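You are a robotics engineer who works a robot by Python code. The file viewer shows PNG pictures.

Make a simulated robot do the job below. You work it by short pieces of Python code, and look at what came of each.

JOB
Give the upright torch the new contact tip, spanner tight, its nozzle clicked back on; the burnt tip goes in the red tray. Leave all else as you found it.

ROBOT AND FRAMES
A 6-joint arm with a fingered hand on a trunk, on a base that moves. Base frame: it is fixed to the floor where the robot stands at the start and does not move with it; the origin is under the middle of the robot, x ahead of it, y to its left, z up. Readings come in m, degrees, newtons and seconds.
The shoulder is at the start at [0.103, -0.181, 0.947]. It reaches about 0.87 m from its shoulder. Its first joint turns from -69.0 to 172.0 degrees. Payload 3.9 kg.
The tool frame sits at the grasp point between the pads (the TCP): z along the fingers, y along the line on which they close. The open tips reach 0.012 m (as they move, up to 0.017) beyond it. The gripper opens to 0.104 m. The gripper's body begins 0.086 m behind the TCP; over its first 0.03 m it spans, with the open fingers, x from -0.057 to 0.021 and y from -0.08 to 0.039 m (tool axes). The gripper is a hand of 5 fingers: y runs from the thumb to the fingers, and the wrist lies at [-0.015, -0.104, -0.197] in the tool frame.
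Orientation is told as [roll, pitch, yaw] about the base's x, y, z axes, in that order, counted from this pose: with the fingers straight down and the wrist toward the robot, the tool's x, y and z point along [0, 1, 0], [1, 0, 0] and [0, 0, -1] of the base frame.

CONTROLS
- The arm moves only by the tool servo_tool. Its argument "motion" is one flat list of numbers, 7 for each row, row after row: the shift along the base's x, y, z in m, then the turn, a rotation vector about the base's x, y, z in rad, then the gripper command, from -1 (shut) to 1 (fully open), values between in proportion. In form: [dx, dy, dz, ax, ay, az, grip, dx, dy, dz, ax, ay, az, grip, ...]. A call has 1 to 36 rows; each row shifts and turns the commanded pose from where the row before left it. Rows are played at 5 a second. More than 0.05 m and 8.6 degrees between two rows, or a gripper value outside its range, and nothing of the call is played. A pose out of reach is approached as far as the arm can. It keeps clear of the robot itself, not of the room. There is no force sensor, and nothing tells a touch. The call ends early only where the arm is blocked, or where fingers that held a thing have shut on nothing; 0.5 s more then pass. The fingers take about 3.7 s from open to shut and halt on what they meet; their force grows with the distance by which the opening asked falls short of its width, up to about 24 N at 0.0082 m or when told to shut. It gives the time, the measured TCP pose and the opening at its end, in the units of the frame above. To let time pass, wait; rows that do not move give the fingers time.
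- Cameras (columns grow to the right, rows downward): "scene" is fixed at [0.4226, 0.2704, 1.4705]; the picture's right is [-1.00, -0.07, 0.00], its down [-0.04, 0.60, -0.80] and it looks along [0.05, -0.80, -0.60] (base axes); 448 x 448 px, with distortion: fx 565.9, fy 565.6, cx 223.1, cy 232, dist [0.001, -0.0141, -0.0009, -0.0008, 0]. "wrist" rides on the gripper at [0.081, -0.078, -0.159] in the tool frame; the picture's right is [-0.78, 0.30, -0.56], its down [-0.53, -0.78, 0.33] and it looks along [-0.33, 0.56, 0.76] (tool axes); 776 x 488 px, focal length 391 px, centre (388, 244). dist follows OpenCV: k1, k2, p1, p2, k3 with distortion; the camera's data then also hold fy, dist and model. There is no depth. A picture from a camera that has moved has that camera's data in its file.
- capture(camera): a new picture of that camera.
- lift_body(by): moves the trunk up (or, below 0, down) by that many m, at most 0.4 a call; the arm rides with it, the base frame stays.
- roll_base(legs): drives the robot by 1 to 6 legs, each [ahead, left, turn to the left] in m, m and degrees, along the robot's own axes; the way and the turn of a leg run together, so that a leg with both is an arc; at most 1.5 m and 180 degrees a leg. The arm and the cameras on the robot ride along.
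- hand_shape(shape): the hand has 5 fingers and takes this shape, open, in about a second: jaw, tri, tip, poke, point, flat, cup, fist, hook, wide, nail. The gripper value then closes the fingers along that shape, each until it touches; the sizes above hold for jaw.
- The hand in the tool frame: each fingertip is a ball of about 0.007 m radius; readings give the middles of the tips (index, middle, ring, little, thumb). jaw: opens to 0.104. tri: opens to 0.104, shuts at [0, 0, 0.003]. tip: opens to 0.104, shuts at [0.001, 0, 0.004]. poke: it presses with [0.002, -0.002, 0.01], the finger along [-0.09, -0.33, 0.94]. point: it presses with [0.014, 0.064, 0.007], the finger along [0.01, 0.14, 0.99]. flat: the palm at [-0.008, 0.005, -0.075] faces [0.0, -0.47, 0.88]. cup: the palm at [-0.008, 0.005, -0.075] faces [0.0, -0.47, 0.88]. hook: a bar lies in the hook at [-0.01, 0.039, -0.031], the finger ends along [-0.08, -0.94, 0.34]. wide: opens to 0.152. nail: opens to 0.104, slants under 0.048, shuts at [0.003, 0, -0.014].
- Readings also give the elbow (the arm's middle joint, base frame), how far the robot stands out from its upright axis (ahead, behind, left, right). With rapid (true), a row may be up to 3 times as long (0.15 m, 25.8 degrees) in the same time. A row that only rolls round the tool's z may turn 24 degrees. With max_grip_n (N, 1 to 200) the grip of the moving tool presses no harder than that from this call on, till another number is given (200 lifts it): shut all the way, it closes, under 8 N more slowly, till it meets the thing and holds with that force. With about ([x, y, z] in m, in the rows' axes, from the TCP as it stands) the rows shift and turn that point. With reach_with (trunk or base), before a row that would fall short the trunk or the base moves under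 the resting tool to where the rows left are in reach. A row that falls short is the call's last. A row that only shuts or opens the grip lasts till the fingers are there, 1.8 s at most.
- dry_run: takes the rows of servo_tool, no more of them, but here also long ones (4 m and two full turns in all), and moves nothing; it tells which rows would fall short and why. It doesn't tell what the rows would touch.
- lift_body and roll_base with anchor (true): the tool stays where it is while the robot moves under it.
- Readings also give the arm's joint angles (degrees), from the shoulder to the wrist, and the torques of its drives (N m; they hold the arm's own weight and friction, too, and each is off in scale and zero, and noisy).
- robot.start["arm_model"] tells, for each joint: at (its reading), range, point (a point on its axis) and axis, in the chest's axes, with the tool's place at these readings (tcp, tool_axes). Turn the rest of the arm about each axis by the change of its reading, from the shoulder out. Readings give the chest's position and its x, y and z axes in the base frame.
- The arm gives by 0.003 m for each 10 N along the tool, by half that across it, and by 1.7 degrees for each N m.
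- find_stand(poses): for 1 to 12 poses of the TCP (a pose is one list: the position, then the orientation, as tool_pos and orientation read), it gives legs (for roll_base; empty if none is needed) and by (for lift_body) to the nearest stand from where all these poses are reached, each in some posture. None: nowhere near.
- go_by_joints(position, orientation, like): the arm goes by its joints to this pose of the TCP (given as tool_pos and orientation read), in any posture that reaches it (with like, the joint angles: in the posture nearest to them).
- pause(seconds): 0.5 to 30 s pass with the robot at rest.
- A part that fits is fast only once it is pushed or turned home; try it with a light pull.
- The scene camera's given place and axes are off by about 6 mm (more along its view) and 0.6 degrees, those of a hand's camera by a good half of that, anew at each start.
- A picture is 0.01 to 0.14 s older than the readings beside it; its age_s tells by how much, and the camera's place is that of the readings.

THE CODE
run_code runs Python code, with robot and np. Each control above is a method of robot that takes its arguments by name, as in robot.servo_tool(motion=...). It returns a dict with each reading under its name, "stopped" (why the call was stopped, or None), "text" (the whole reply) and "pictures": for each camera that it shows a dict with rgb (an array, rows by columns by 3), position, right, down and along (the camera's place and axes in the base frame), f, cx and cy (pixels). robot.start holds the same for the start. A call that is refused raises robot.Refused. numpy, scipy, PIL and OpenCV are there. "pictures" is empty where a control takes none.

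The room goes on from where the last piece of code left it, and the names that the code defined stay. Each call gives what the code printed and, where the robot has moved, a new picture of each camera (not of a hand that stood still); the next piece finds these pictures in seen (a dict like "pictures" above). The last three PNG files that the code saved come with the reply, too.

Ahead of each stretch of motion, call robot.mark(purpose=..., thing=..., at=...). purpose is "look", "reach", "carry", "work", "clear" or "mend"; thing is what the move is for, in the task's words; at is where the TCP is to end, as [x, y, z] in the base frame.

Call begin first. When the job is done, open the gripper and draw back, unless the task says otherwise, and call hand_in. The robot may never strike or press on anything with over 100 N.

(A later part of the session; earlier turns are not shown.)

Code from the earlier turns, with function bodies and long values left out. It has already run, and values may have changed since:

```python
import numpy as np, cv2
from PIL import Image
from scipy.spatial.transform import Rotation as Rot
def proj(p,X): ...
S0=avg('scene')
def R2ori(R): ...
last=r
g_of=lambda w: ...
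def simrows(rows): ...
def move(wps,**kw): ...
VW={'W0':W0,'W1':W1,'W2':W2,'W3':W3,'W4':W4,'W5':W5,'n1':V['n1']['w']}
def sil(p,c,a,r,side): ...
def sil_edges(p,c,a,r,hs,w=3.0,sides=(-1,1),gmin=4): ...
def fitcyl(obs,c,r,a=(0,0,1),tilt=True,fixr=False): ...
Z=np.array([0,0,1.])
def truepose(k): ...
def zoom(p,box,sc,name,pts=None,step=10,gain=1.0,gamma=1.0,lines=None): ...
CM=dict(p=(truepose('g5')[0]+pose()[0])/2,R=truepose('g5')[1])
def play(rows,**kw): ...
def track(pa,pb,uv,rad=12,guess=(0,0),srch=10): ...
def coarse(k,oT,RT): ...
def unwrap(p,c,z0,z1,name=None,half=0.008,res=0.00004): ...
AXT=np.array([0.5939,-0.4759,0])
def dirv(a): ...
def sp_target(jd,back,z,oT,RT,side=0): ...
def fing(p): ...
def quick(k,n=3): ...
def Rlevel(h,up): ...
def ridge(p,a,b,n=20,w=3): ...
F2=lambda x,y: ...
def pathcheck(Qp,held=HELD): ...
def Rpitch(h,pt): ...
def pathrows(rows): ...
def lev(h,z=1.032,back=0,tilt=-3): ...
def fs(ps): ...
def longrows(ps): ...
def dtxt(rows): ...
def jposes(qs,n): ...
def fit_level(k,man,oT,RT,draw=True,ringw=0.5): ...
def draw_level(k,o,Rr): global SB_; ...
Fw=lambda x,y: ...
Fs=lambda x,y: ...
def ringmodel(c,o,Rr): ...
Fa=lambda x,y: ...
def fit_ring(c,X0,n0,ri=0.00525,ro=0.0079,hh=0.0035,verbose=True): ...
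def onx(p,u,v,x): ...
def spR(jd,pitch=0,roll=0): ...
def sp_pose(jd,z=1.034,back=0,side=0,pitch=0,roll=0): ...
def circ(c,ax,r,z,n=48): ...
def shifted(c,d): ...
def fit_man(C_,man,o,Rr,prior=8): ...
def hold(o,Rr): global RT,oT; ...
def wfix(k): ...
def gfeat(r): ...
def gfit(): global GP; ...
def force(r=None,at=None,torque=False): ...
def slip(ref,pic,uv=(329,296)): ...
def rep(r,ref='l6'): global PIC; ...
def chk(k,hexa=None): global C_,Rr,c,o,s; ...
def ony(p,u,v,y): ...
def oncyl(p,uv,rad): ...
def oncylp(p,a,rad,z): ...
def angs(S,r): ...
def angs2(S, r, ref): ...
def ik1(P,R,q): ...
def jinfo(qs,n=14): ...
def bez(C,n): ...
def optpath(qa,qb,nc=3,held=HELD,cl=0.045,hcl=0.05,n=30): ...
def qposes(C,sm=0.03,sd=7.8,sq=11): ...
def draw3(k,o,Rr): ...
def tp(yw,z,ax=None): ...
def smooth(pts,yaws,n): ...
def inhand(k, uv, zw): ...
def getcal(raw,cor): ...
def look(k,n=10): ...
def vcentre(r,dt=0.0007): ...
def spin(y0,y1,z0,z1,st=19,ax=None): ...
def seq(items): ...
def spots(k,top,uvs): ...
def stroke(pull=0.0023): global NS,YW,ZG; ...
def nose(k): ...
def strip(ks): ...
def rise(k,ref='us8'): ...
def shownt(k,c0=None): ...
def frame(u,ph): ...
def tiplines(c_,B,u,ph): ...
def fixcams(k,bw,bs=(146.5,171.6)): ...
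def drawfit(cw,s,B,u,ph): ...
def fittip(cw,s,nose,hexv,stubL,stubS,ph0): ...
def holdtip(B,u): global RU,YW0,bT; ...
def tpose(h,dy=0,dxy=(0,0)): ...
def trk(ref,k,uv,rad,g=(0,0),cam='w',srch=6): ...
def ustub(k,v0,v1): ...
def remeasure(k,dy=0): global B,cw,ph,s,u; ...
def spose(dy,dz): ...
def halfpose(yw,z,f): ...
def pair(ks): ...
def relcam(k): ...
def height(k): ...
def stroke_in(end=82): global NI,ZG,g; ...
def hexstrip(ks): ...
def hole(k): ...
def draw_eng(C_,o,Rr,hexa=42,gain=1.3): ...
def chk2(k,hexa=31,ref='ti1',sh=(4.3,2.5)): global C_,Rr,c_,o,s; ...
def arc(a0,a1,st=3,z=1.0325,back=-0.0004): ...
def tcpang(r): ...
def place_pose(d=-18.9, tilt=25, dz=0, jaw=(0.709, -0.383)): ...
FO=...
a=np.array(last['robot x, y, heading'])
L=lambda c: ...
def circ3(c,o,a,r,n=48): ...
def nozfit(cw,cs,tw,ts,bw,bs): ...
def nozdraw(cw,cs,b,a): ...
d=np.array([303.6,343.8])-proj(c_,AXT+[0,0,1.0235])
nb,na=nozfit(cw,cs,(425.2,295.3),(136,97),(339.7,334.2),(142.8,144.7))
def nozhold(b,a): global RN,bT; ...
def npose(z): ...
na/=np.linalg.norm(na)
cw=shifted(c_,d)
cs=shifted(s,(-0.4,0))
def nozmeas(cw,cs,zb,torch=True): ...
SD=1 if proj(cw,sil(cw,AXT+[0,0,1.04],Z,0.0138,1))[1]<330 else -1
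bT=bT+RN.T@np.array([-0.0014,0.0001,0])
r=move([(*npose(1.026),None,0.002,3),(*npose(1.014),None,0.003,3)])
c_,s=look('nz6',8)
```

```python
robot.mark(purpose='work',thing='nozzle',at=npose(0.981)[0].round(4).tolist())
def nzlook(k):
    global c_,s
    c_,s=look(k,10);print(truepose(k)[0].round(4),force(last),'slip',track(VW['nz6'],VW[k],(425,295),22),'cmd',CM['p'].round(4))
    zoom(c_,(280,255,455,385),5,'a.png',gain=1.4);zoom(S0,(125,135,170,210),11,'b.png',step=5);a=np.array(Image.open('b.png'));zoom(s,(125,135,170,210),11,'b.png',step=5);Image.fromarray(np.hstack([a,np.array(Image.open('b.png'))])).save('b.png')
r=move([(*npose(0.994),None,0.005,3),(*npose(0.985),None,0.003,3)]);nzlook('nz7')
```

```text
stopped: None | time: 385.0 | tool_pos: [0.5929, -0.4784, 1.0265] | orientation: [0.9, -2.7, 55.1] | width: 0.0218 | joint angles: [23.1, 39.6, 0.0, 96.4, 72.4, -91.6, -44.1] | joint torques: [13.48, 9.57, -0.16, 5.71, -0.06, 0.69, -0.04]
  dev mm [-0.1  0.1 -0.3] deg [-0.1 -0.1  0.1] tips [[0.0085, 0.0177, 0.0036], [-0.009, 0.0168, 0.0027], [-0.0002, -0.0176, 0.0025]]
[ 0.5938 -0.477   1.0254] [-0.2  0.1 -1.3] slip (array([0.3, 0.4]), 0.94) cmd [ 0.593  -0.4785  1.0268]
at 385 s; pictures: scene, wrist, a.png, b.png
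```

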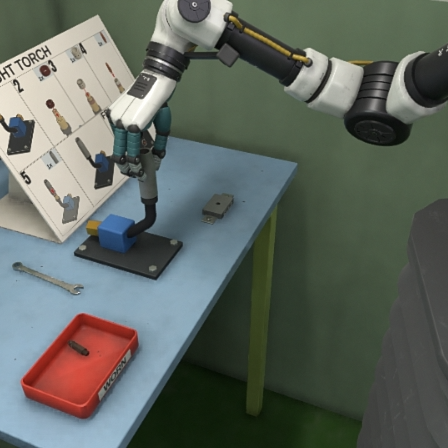

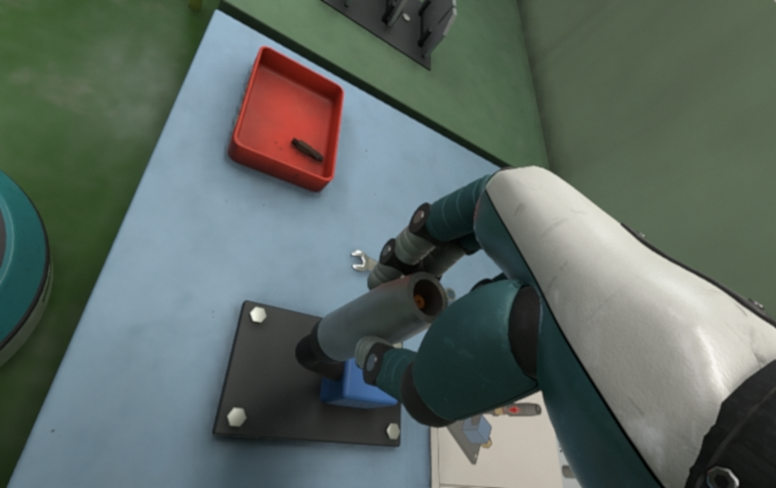

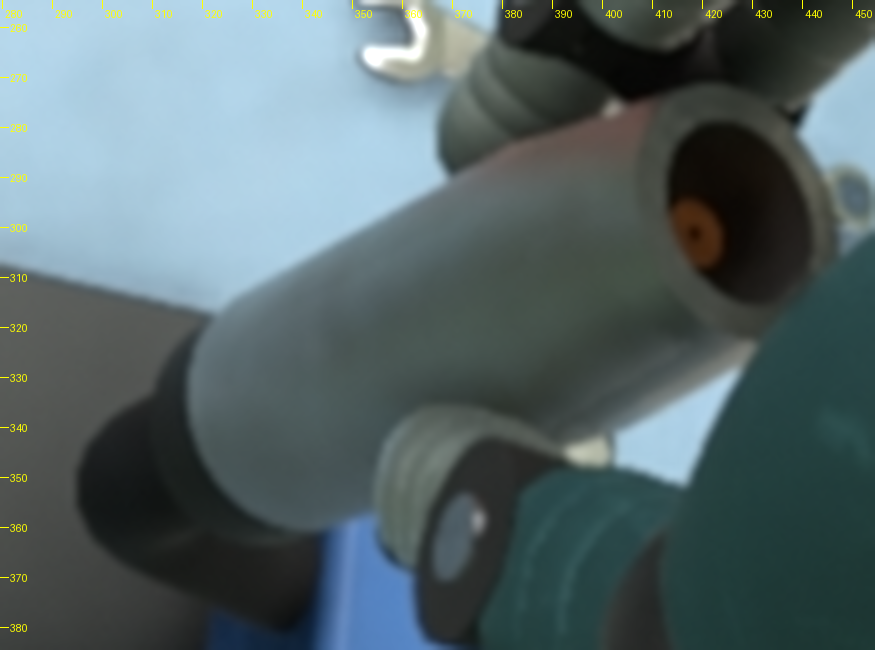

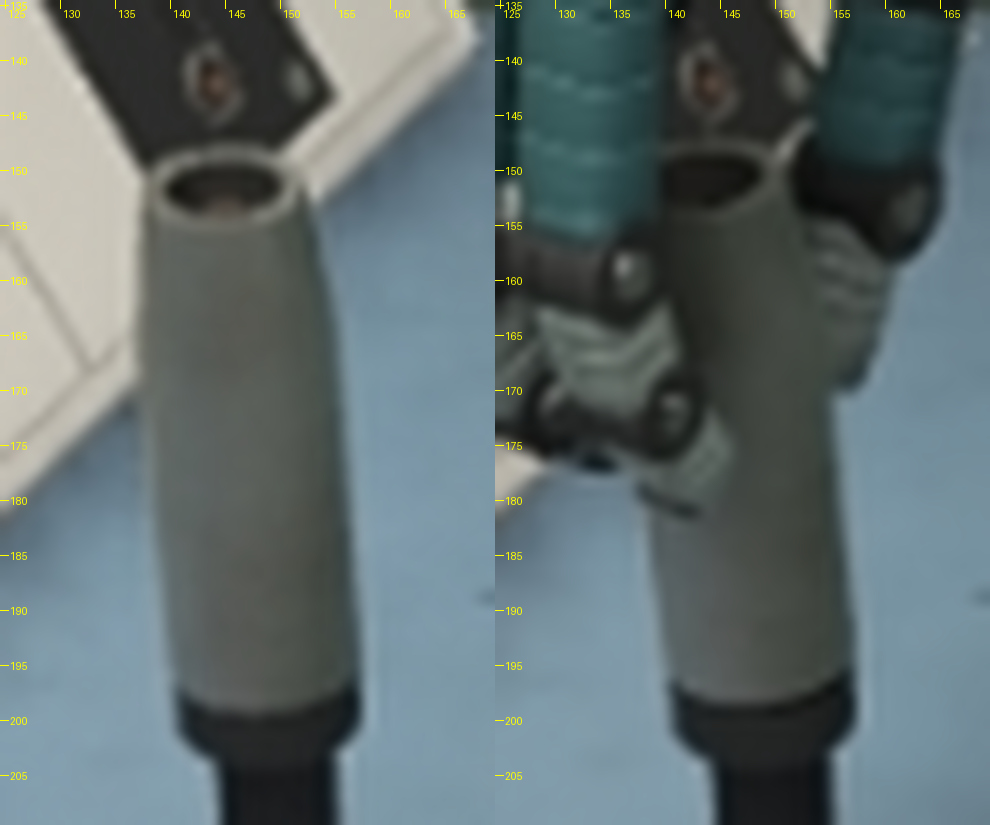

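```python
RN=Rot.from_euler('y',-1.0,degrees=True).as_matrix()@RN
r=move([(*npose(0.979),None,0.002,3)],max_grip_n=200);nzlook('nz8')
```

```text
stopped: None | time: 386.1 | tool_pos: [0.5913, -0.4779, 1.0245] | orientation: [-0.1, -3.6, 55.3] | width: 0.0214 | joint angles: [22.0, 40.3, 0.0, 96.8, 73.1, -89.6, -44.8] | joint torques: [9.56, 8.88, -0.07, 4.38, -0.15, 0.34, -0.08]
  dev mm [-1.   0.6  3.7] deg [ 0.  -0.4  0.2] tips [[0.0081, 0.0173, 0.0024], [-0.0082, 0.0167, 0.0035], [-0.0017, -0.0167, 0.0022]]
[ 0.5932 -0.4781  1.0239] [-0.2 -0.6  5.5] slip (array([1.1, 0.6]), 0.89) cmd [ 0.5923 -0.4785  1.0208]
at 386 s; pictures: scene, wrist, a.png, b.png
```

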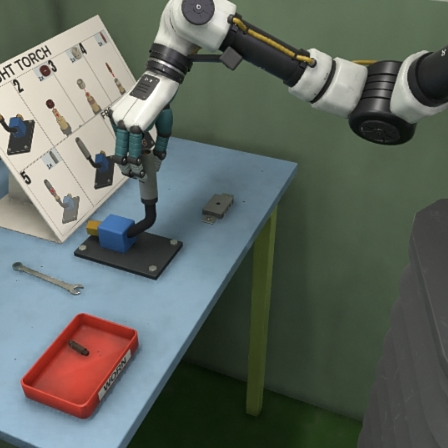

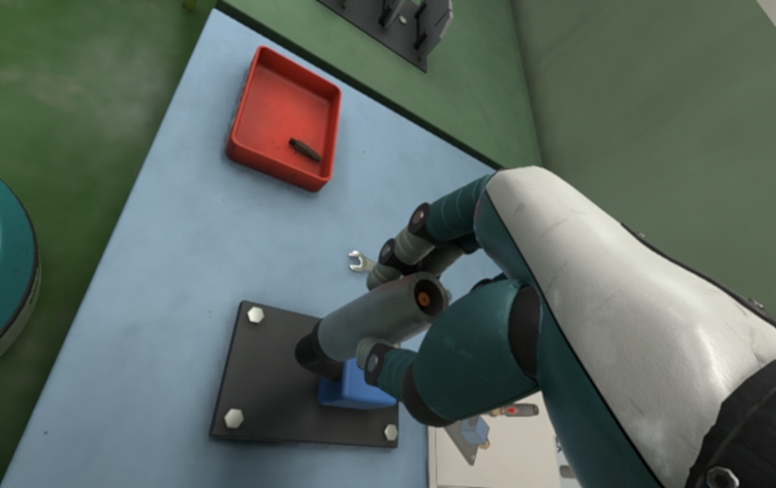

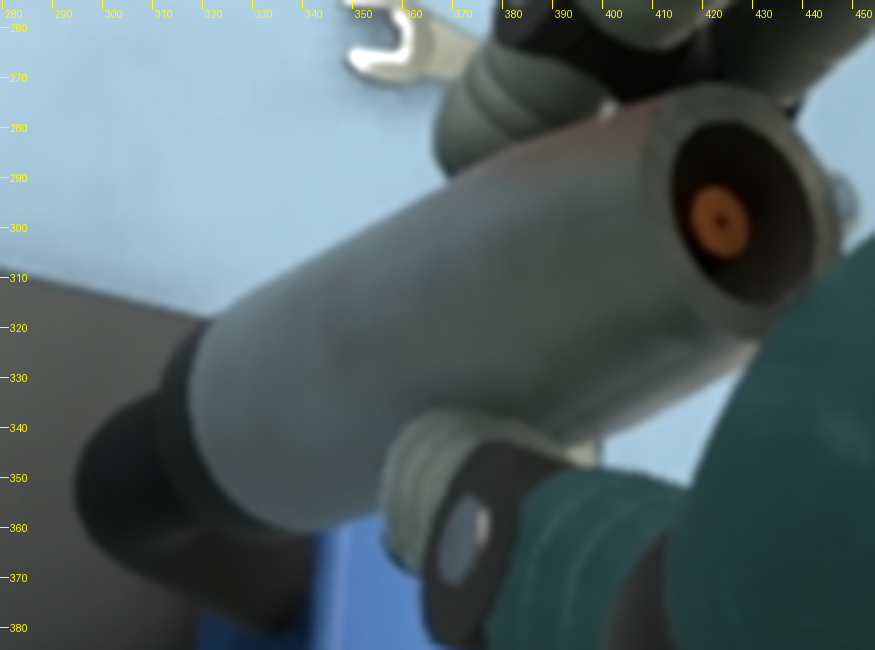

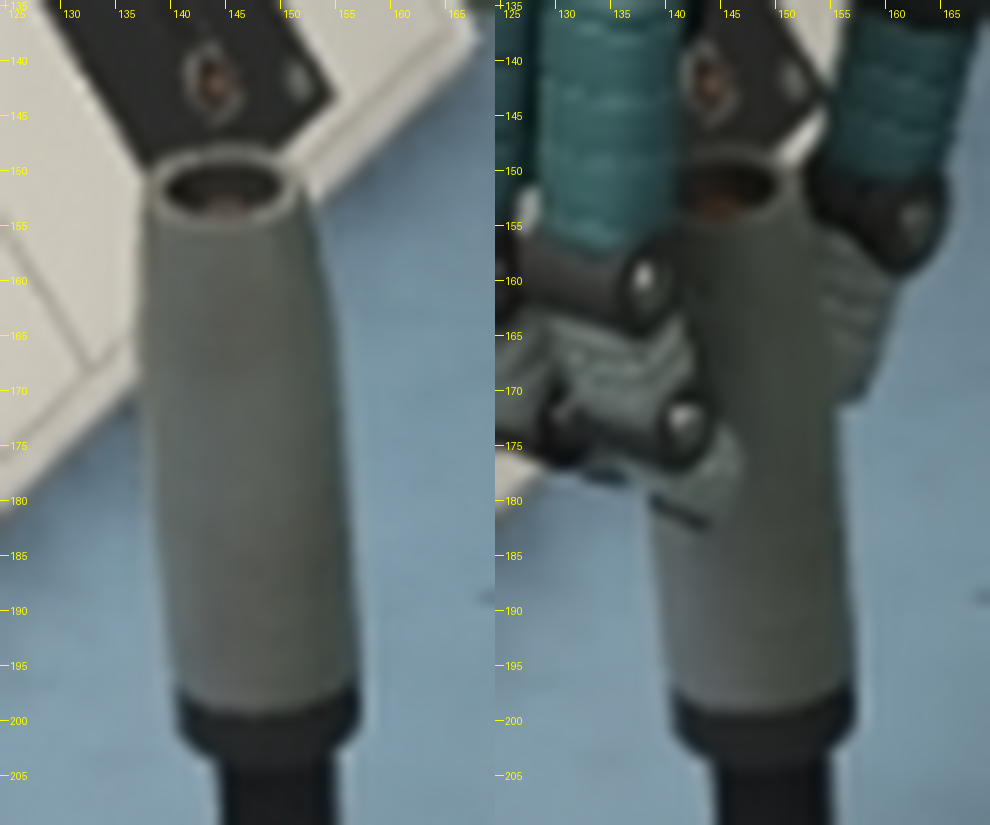

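```python
r=move([(*npose(0.974),None,0.002,3)]);nzlook('nz9')
```

```text
stopped: None | time: 386.9 | tool_pos: [0.592, -0.4773, 1.0246] | orientation: [-0.2, -3.6, 55.1] | width: 0.0214 | joint angles: [22.1, 40.1, 0.0, 96.5, 72.9, -89.5, -45.2] | joint torques: [6.6, 6.59, -0.15, 1.93, -0.6, 0.14, -0.24]
  dev mm [-0.3  1.2  8.8] deg [-0.  -0.5  0. ] tips [[0.0081, 0.0173, 0.0024], [-0.0082, 0.0167, 0.0035], [-0.0017, -0.0167, 0.0022]]
[ 0.5907 -0.4773  1.024 ] [-3.3 -1.2 15.2] slip (array([2.5, 0.6]), 0.89) cmd [ 0.5923 -0.4785  1.0158]
at 387 s; pictures: scene, wrist, a.png, b.png
```

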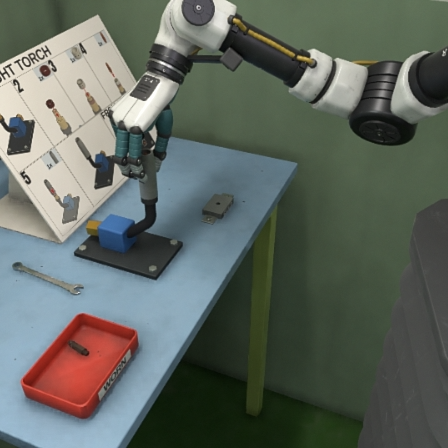

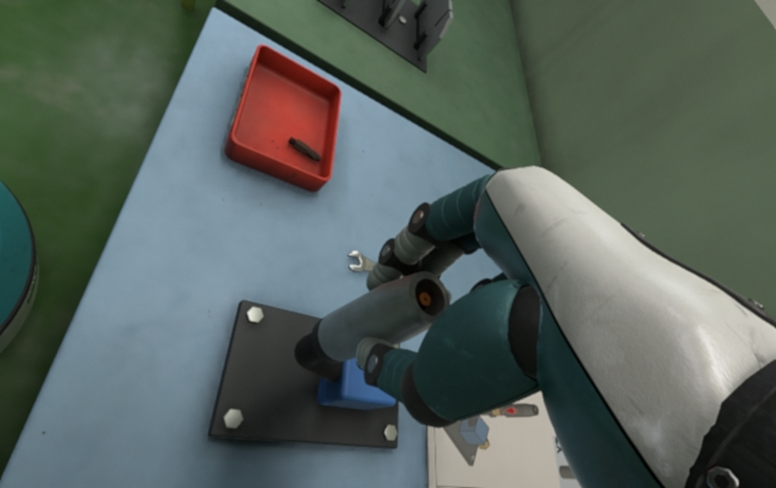

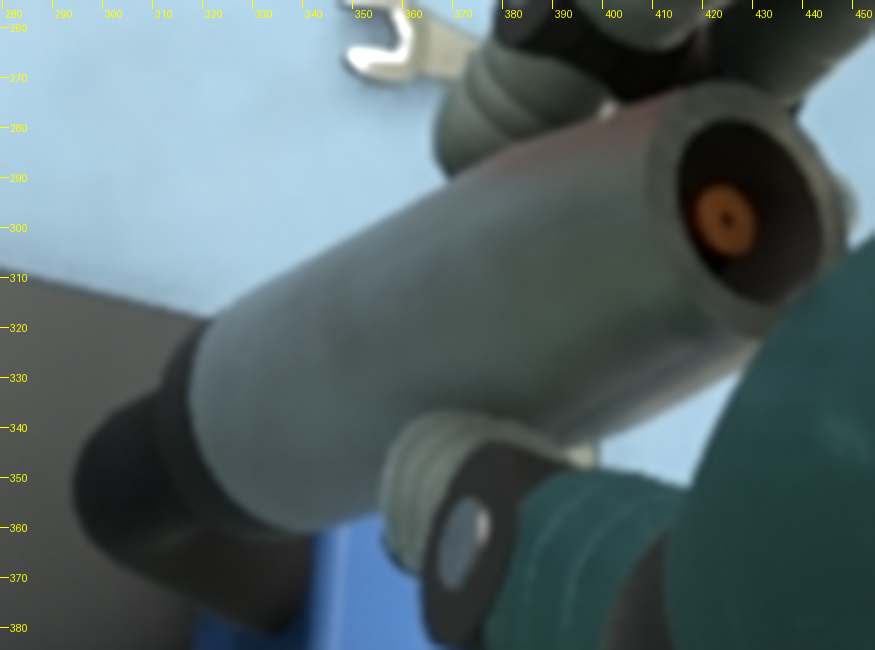

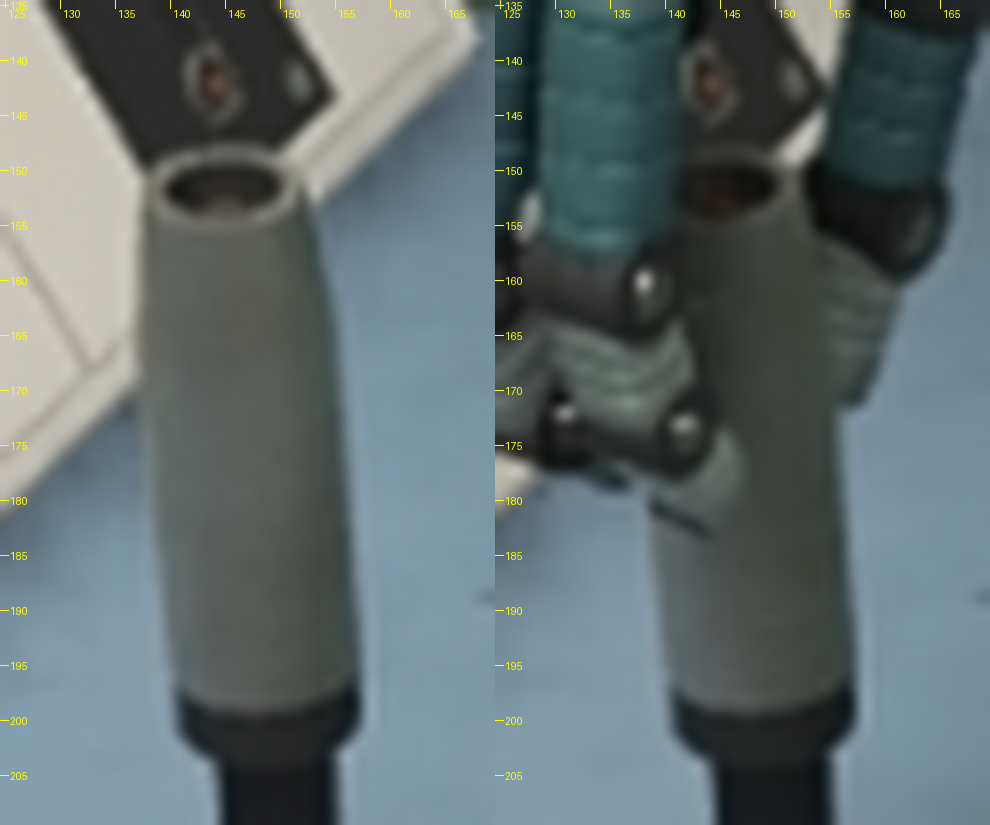

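```python
robot.mark(purpose='work',thing='nozzle',at=npose(0.985)[0].round(4).tolist())
r=move([(*npose(0.982),None,0.004,3),(*npose(0.985),None,0.001,3)]);nzlook('nz10')
```

```text
stopped: None | time: 388.3 | tool_pos: [0.5923, -0.4783, 1.0243] | orientation: [0.4, -3.5, 55.2] | width: 0.0221 | joint angles: [22.0, 40.5, 0.0, 97.1, 73.4, -89.9, -44.4] | joint torques: [14.5, 11.33, -0.06, 6.39, -0.21, 0.57, 0.03]
  dev mm [-0.   0.2 -2.5] deg [0.2 0.1 0.2] tips [[0.0081, 0.0173, 0.0024], [-0.0093, 0.0174, 0.0021], [-0.0017, -0.0167, 0.0022]]
[ 0.5922 -0.4769  1.0254] [ 1.9  1.9 -5.6] slip (array([0.3, 0.8]), 0.93) cmd [ 0.5923 -0.4785  1.0268]
at 388 s; pictures: scene, wrist, a.png, b.png
```

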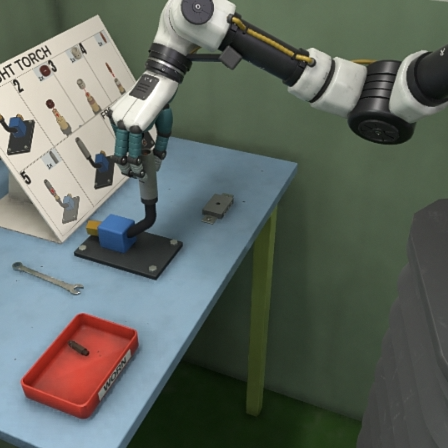

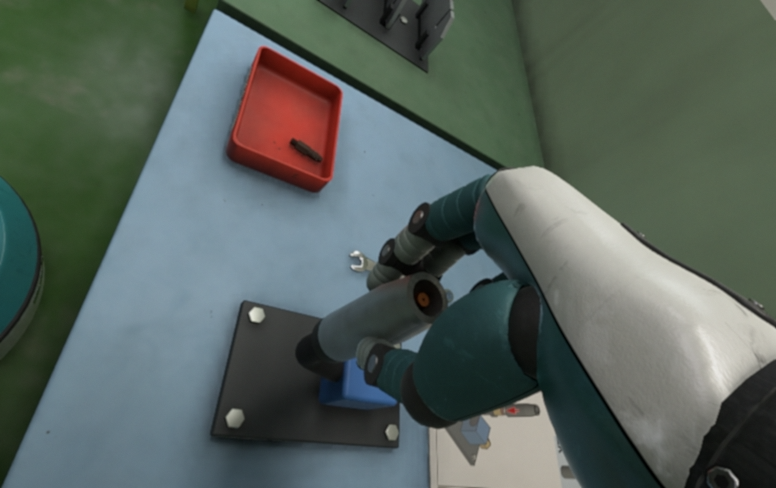

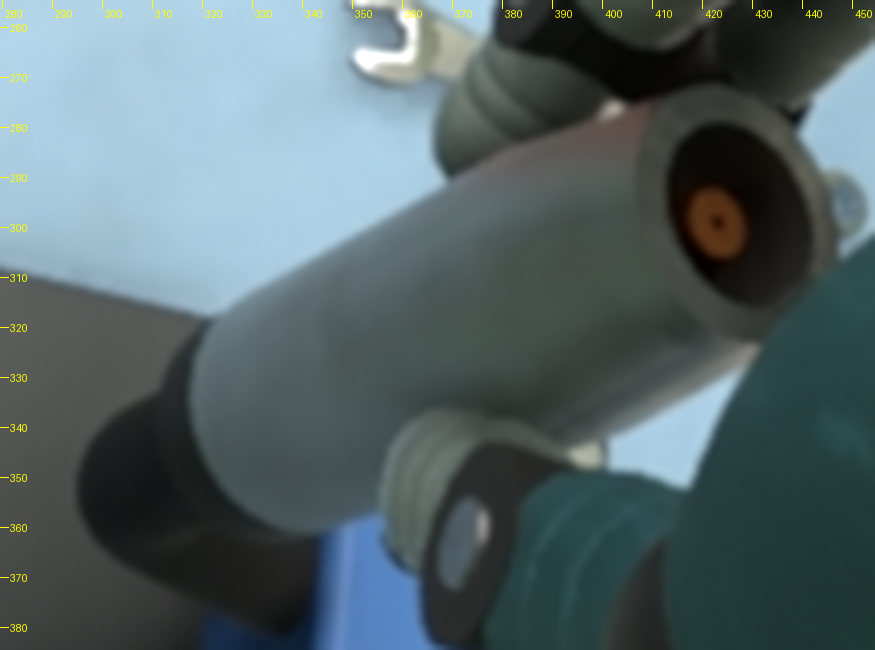

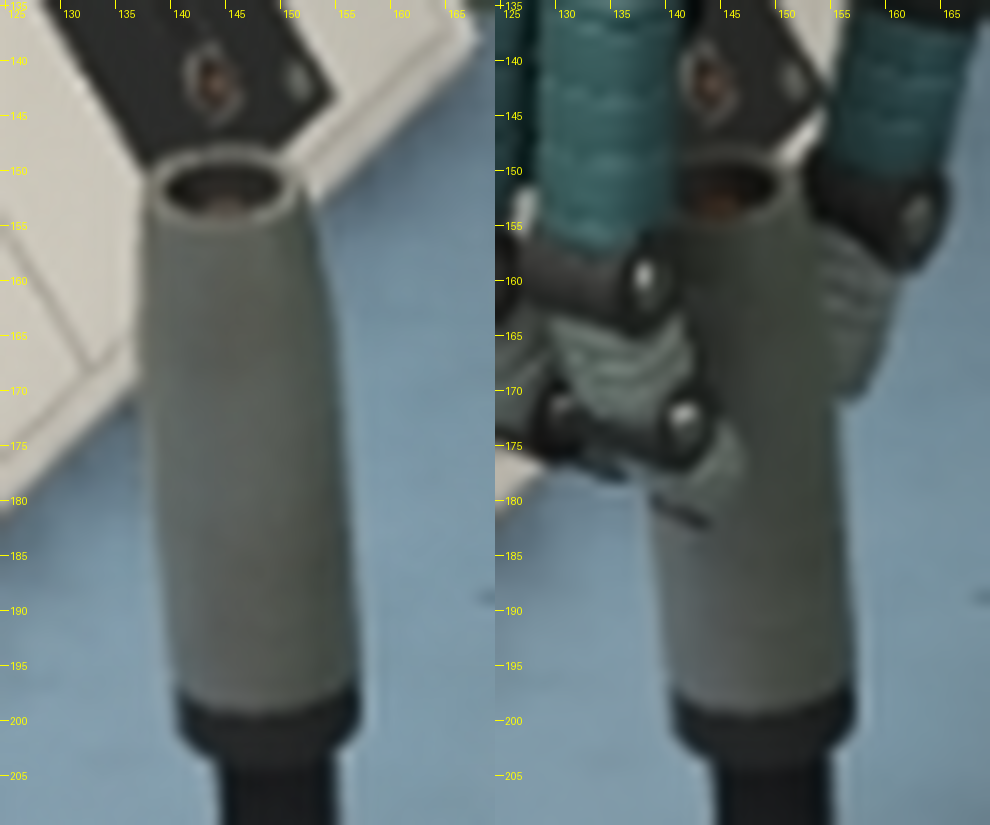

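```python
p0=npose(0.9825)[0];E=np.array([0.48,-0.49,1.11])
ps=smooth([p0,p0+[0,0,0.075],p0+[0,0,0.10],[0.55,-0.485,1.115],E],[R2ori(RN),R2ori(RN),[0,-3,54],[0,-3,50],[0,-3,45]],10)
rows=seq([[npose(0.9825)],('g',g_of(0.058)),ps]);rows[2:,6]=np.linspace(g_of(0.062),1.0,len(rows)-2)
t=dtxt(rows);sr=simrows(rows);print(t,sr,np.array([p for p,_ in ps]).round(3),pathcheck(pathrows(rows)[2:],FO))
assert 'every row' in t and sr['wall']>0.04
robot.mark(purpose='clear',thing='nozzle',at=E.tolist())
r=play(rows);c_,s=look('end1',12)
zoom(S0,(125,135,170,210),11,'b.png',step=5);a=np.array(Image.open('b.png'));zoom(s,(125,135,170,210),11,'b.png',step=5);Image.fromarray(np.hstack([a,np.array(Image.open('b.png'))])).save('b.png')
zoom(S0,(0,0,300,430),2.4,'a.png',step=50);a=np.array(Image.open('a.png'));zoom(s,(0,0,300,430),2.4,'a.png',step=50);Image.fromarray(np.hstack([a,np.array(Image.open('a.png'))])).save('a.png')
```

```text
would fall short: row 11, 12 (row 11: the arm can't take that pose from this posture; short by 0.018 m and 1.0 degrees; the last pose is in reach with the trunk moved by -0.25 m; with reach_with the robot looks for a place from which the rows are in reach) {'n': 12, 'bad': [9, 10, 11], 'q': [-10.0, 95.0, 0.0, 126.0, 98.0, -41.0, -16.0], 'torch': -0.006, 'card': 0.204, 'block': 0.143, 'newtip': 0.235, 'noz': 0.159, 'wall': 0.085, 'table': 0.259} [[ 0.592 -0.479  1.043]
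 [ 0.592 -0.479  1.061]
 [ 0.59  -0.479  1.08 ]
 [ 0.585 -0.48   1.098]
 [ 0.572 -0.481  1.11 ]
 [ 0.554 -0.483  1.114]
 [ 0.535 -0.485  1.114]
 [ 0.517 -0.487  1.113]
 [ 0.498 -0.489  1.111]
 [ 0.48  -0.49   1.11 ]] {'torch': 0.012, 'card': 0.214, 'block': 0.162, 'newtip': 0.25, 'noz': 0.174, 'wall': 0.086, 'table': 0.269, 'held': {'torch': 0.024, 'card': 0.221, 'block': 0.131, 'newtip': 0.206, 'noz': 0.137}, 'minz': 1.038}
Traceback (most recent call last):
  File "code208", line 5, in <module>
    assert 'every row' in t and sr['wall']>0.04
           ^^^^^^^^^^^^^^^^^^^^^^^^^^^^^^^^^^^^
AssertionError
at 388 s; pictures: scene, wrist
```

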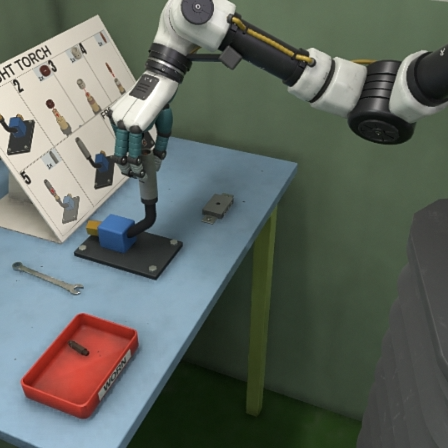

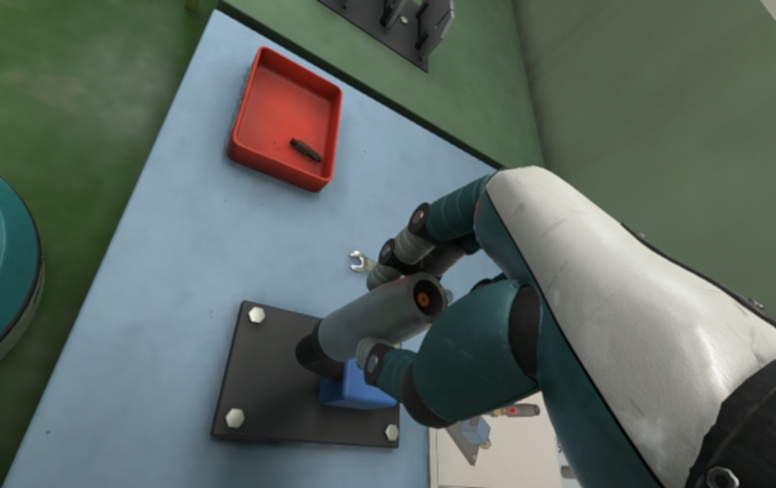

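```python
for E,oe in (([0.51,-0.50,1.16],[0,-10,25]),([0.53,-0.50,1.16],[0,-8,30]),([0.55,-0.52,1.16],[0,-8,40]),([0.58,-0.50,1.16],[0,-6,50])):
    oe=np.array(oe,float);ps=smooth([p0,p0+[0,0,0.07],p0+[0,0,0.11],E],[R2ori(RN),R2ori(RN),R2ori(RN),oe],9)
    rows=seq([[npose(0.9825)],('g',g_of(0.058)),ps]);rows[2:,6]=np.linspace(g_of(0.062),1.0,len(rows)-2)
    t=dtxt(rows);sr=simrows(rows);print(E,t[:60],sr)
    if 'every row' in t and sr['wall']>0.06 and not sr['bad']:break
else: raise SystemExit
print(np.array([p for p,_ in ps]).round(3),pathcheck(pathrows(rows)[2:],FO))
robot.mark(purpose='clear',thing='nozzle',at=list(E))
r=play(rows);c_,s=look('end1',12)
zoom(S0,(125,135,170,210),11,'b.png',step=5);a=np.array(Image.open('b.png'));zoom(s,(125,135,170,210),11,'b.png',step=5);Image.fromarray(np.hstack([a,np.array(Image.open('b.png'))])).save('b.png')
zoom(S0,(0,0,300,430),2,'a.png',step=50);a=np.array(Image.open('a.png'));zoom(s,(0,0,300,430),2,'a.png',step=50);Image.fromarray(np.hstack([a,np.array(Image.open('a.png'))])).save('a.png')
```

```text
[0.51, -0.5, 1.16] would fall short: row 9, 10, 11 (row 9: the arm can't take t {'n': 11, 'bad': [8, 9, 10], 'q': [-1.0, 87.0, 0.0, 129.0, 81.0, -47.0, 10.0], 'torch': -0.006, 'card': 0.204, 'block': 0.143, 'newtip': 0.235, 'noz': 0.159, 'wall': 0.082, 'table': 0.259}
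[0.53, -0.5, 1.16] would fall short: row 10, 11 (row 10: the arm can't take tha {'n': 11, 'bad': [9, 10], 'q': [9.0, 74.0, 0.0, 124.0, 83.0, -63.0, 0.0], 'torch': -0.006, 'card': 0.204, 'block': 0.143, 'newtip': 0.235, 'noz': 0.159, 'wall': 0.082, 'table': 0.259}
[0.55, -0.52, 1.16] every row is in reach {'n': 11, 'bad': [], 'q': [-1.0, 94.0, 0.0, 112.0, 113.0, -47.0, -29.0], 'torch': -0.006, 'card': 0.204, 'block': 0.143, 'newtip': 0.235, 'noz': 0.159, 'wall': 0.082, 'table': 0.259}
[[ 0.592 -0.479  1.042]
 [ 0.592 -0.479  1.06 ]
 [ 0.591 -0.48   1.078]
 [ 0.59  -0.481  1.095]
 [ 0.586 -0.485  1.113]
 [ 0.58  -0.49   1.128]
 [ 0.572 -0.499  1.142]
 [ 0.561 -0.509  1.152]
 [ 0.55  -0.52   1.16 ]] {'torch': 0.011, 'card': 0.213, 'block': 0.161, 'newtip': 0.249, 'noz': 0.174, 'wall': 0.083, 'table': 0.268, 'held': {'torch': 0.024, 'card': 0.22, 'block': 0.13, 'newtip': 0.205, 'noz': 0.136}, 'minz': 1.037}
stopped: None | time: 392.1 | tool_pos: [0.5494, -0.5193, 1.1612] | orientation: [-0.1, -8.2, 39.9] | width: 0.102 | joint angles: [-0.9, 94.0, 0.0, 112.4, 112.4, -45.8, -27.8] | joint torques: [9.4, 14.29, -0.17, -0.66, -0.59, 0.66, -0.08]
  dev mm [-0.6  0.7  1.2] deg [ 0.1 -0.2 -0.1] tips [[0.0092, 0.0591, 0.0032], [-0.0091, 0.0589, 0.0046], [0.0, -0.0591, 0.0022]]
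at 392 s; pictures: scene, wrist, b.png, a.png
```

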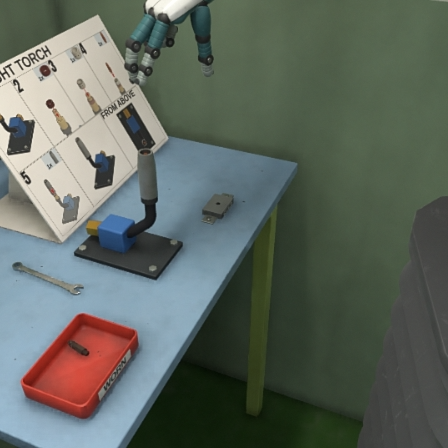

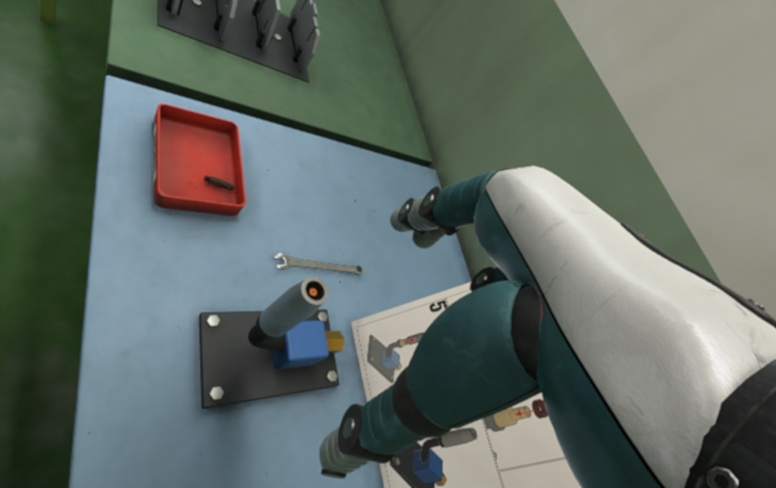

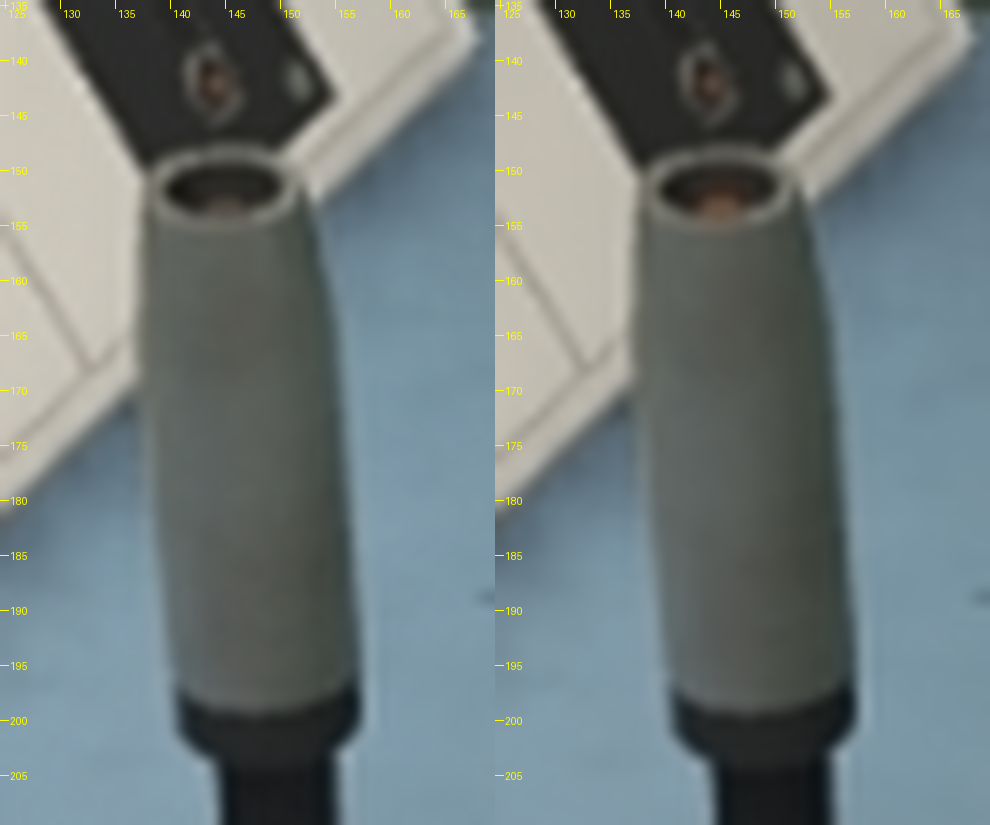

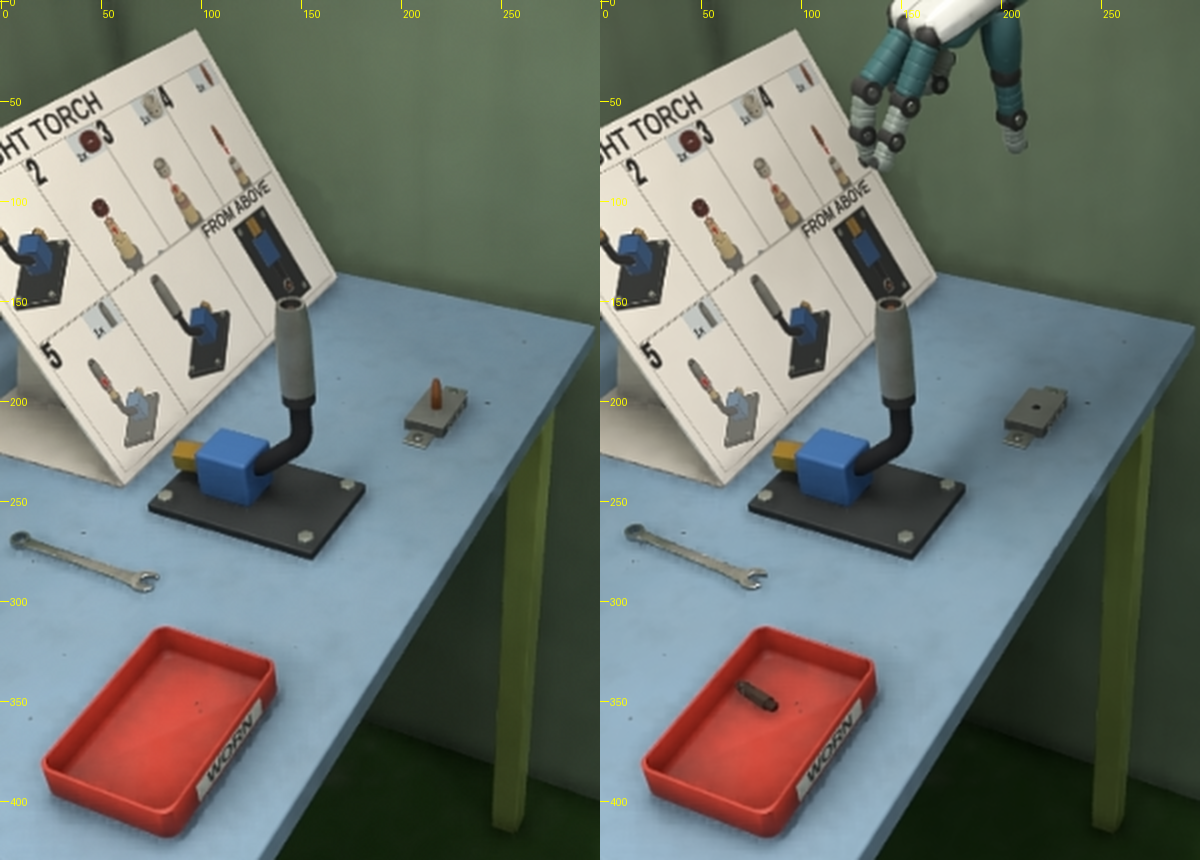

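Request:
hand_in()

```text
Handed in.
```

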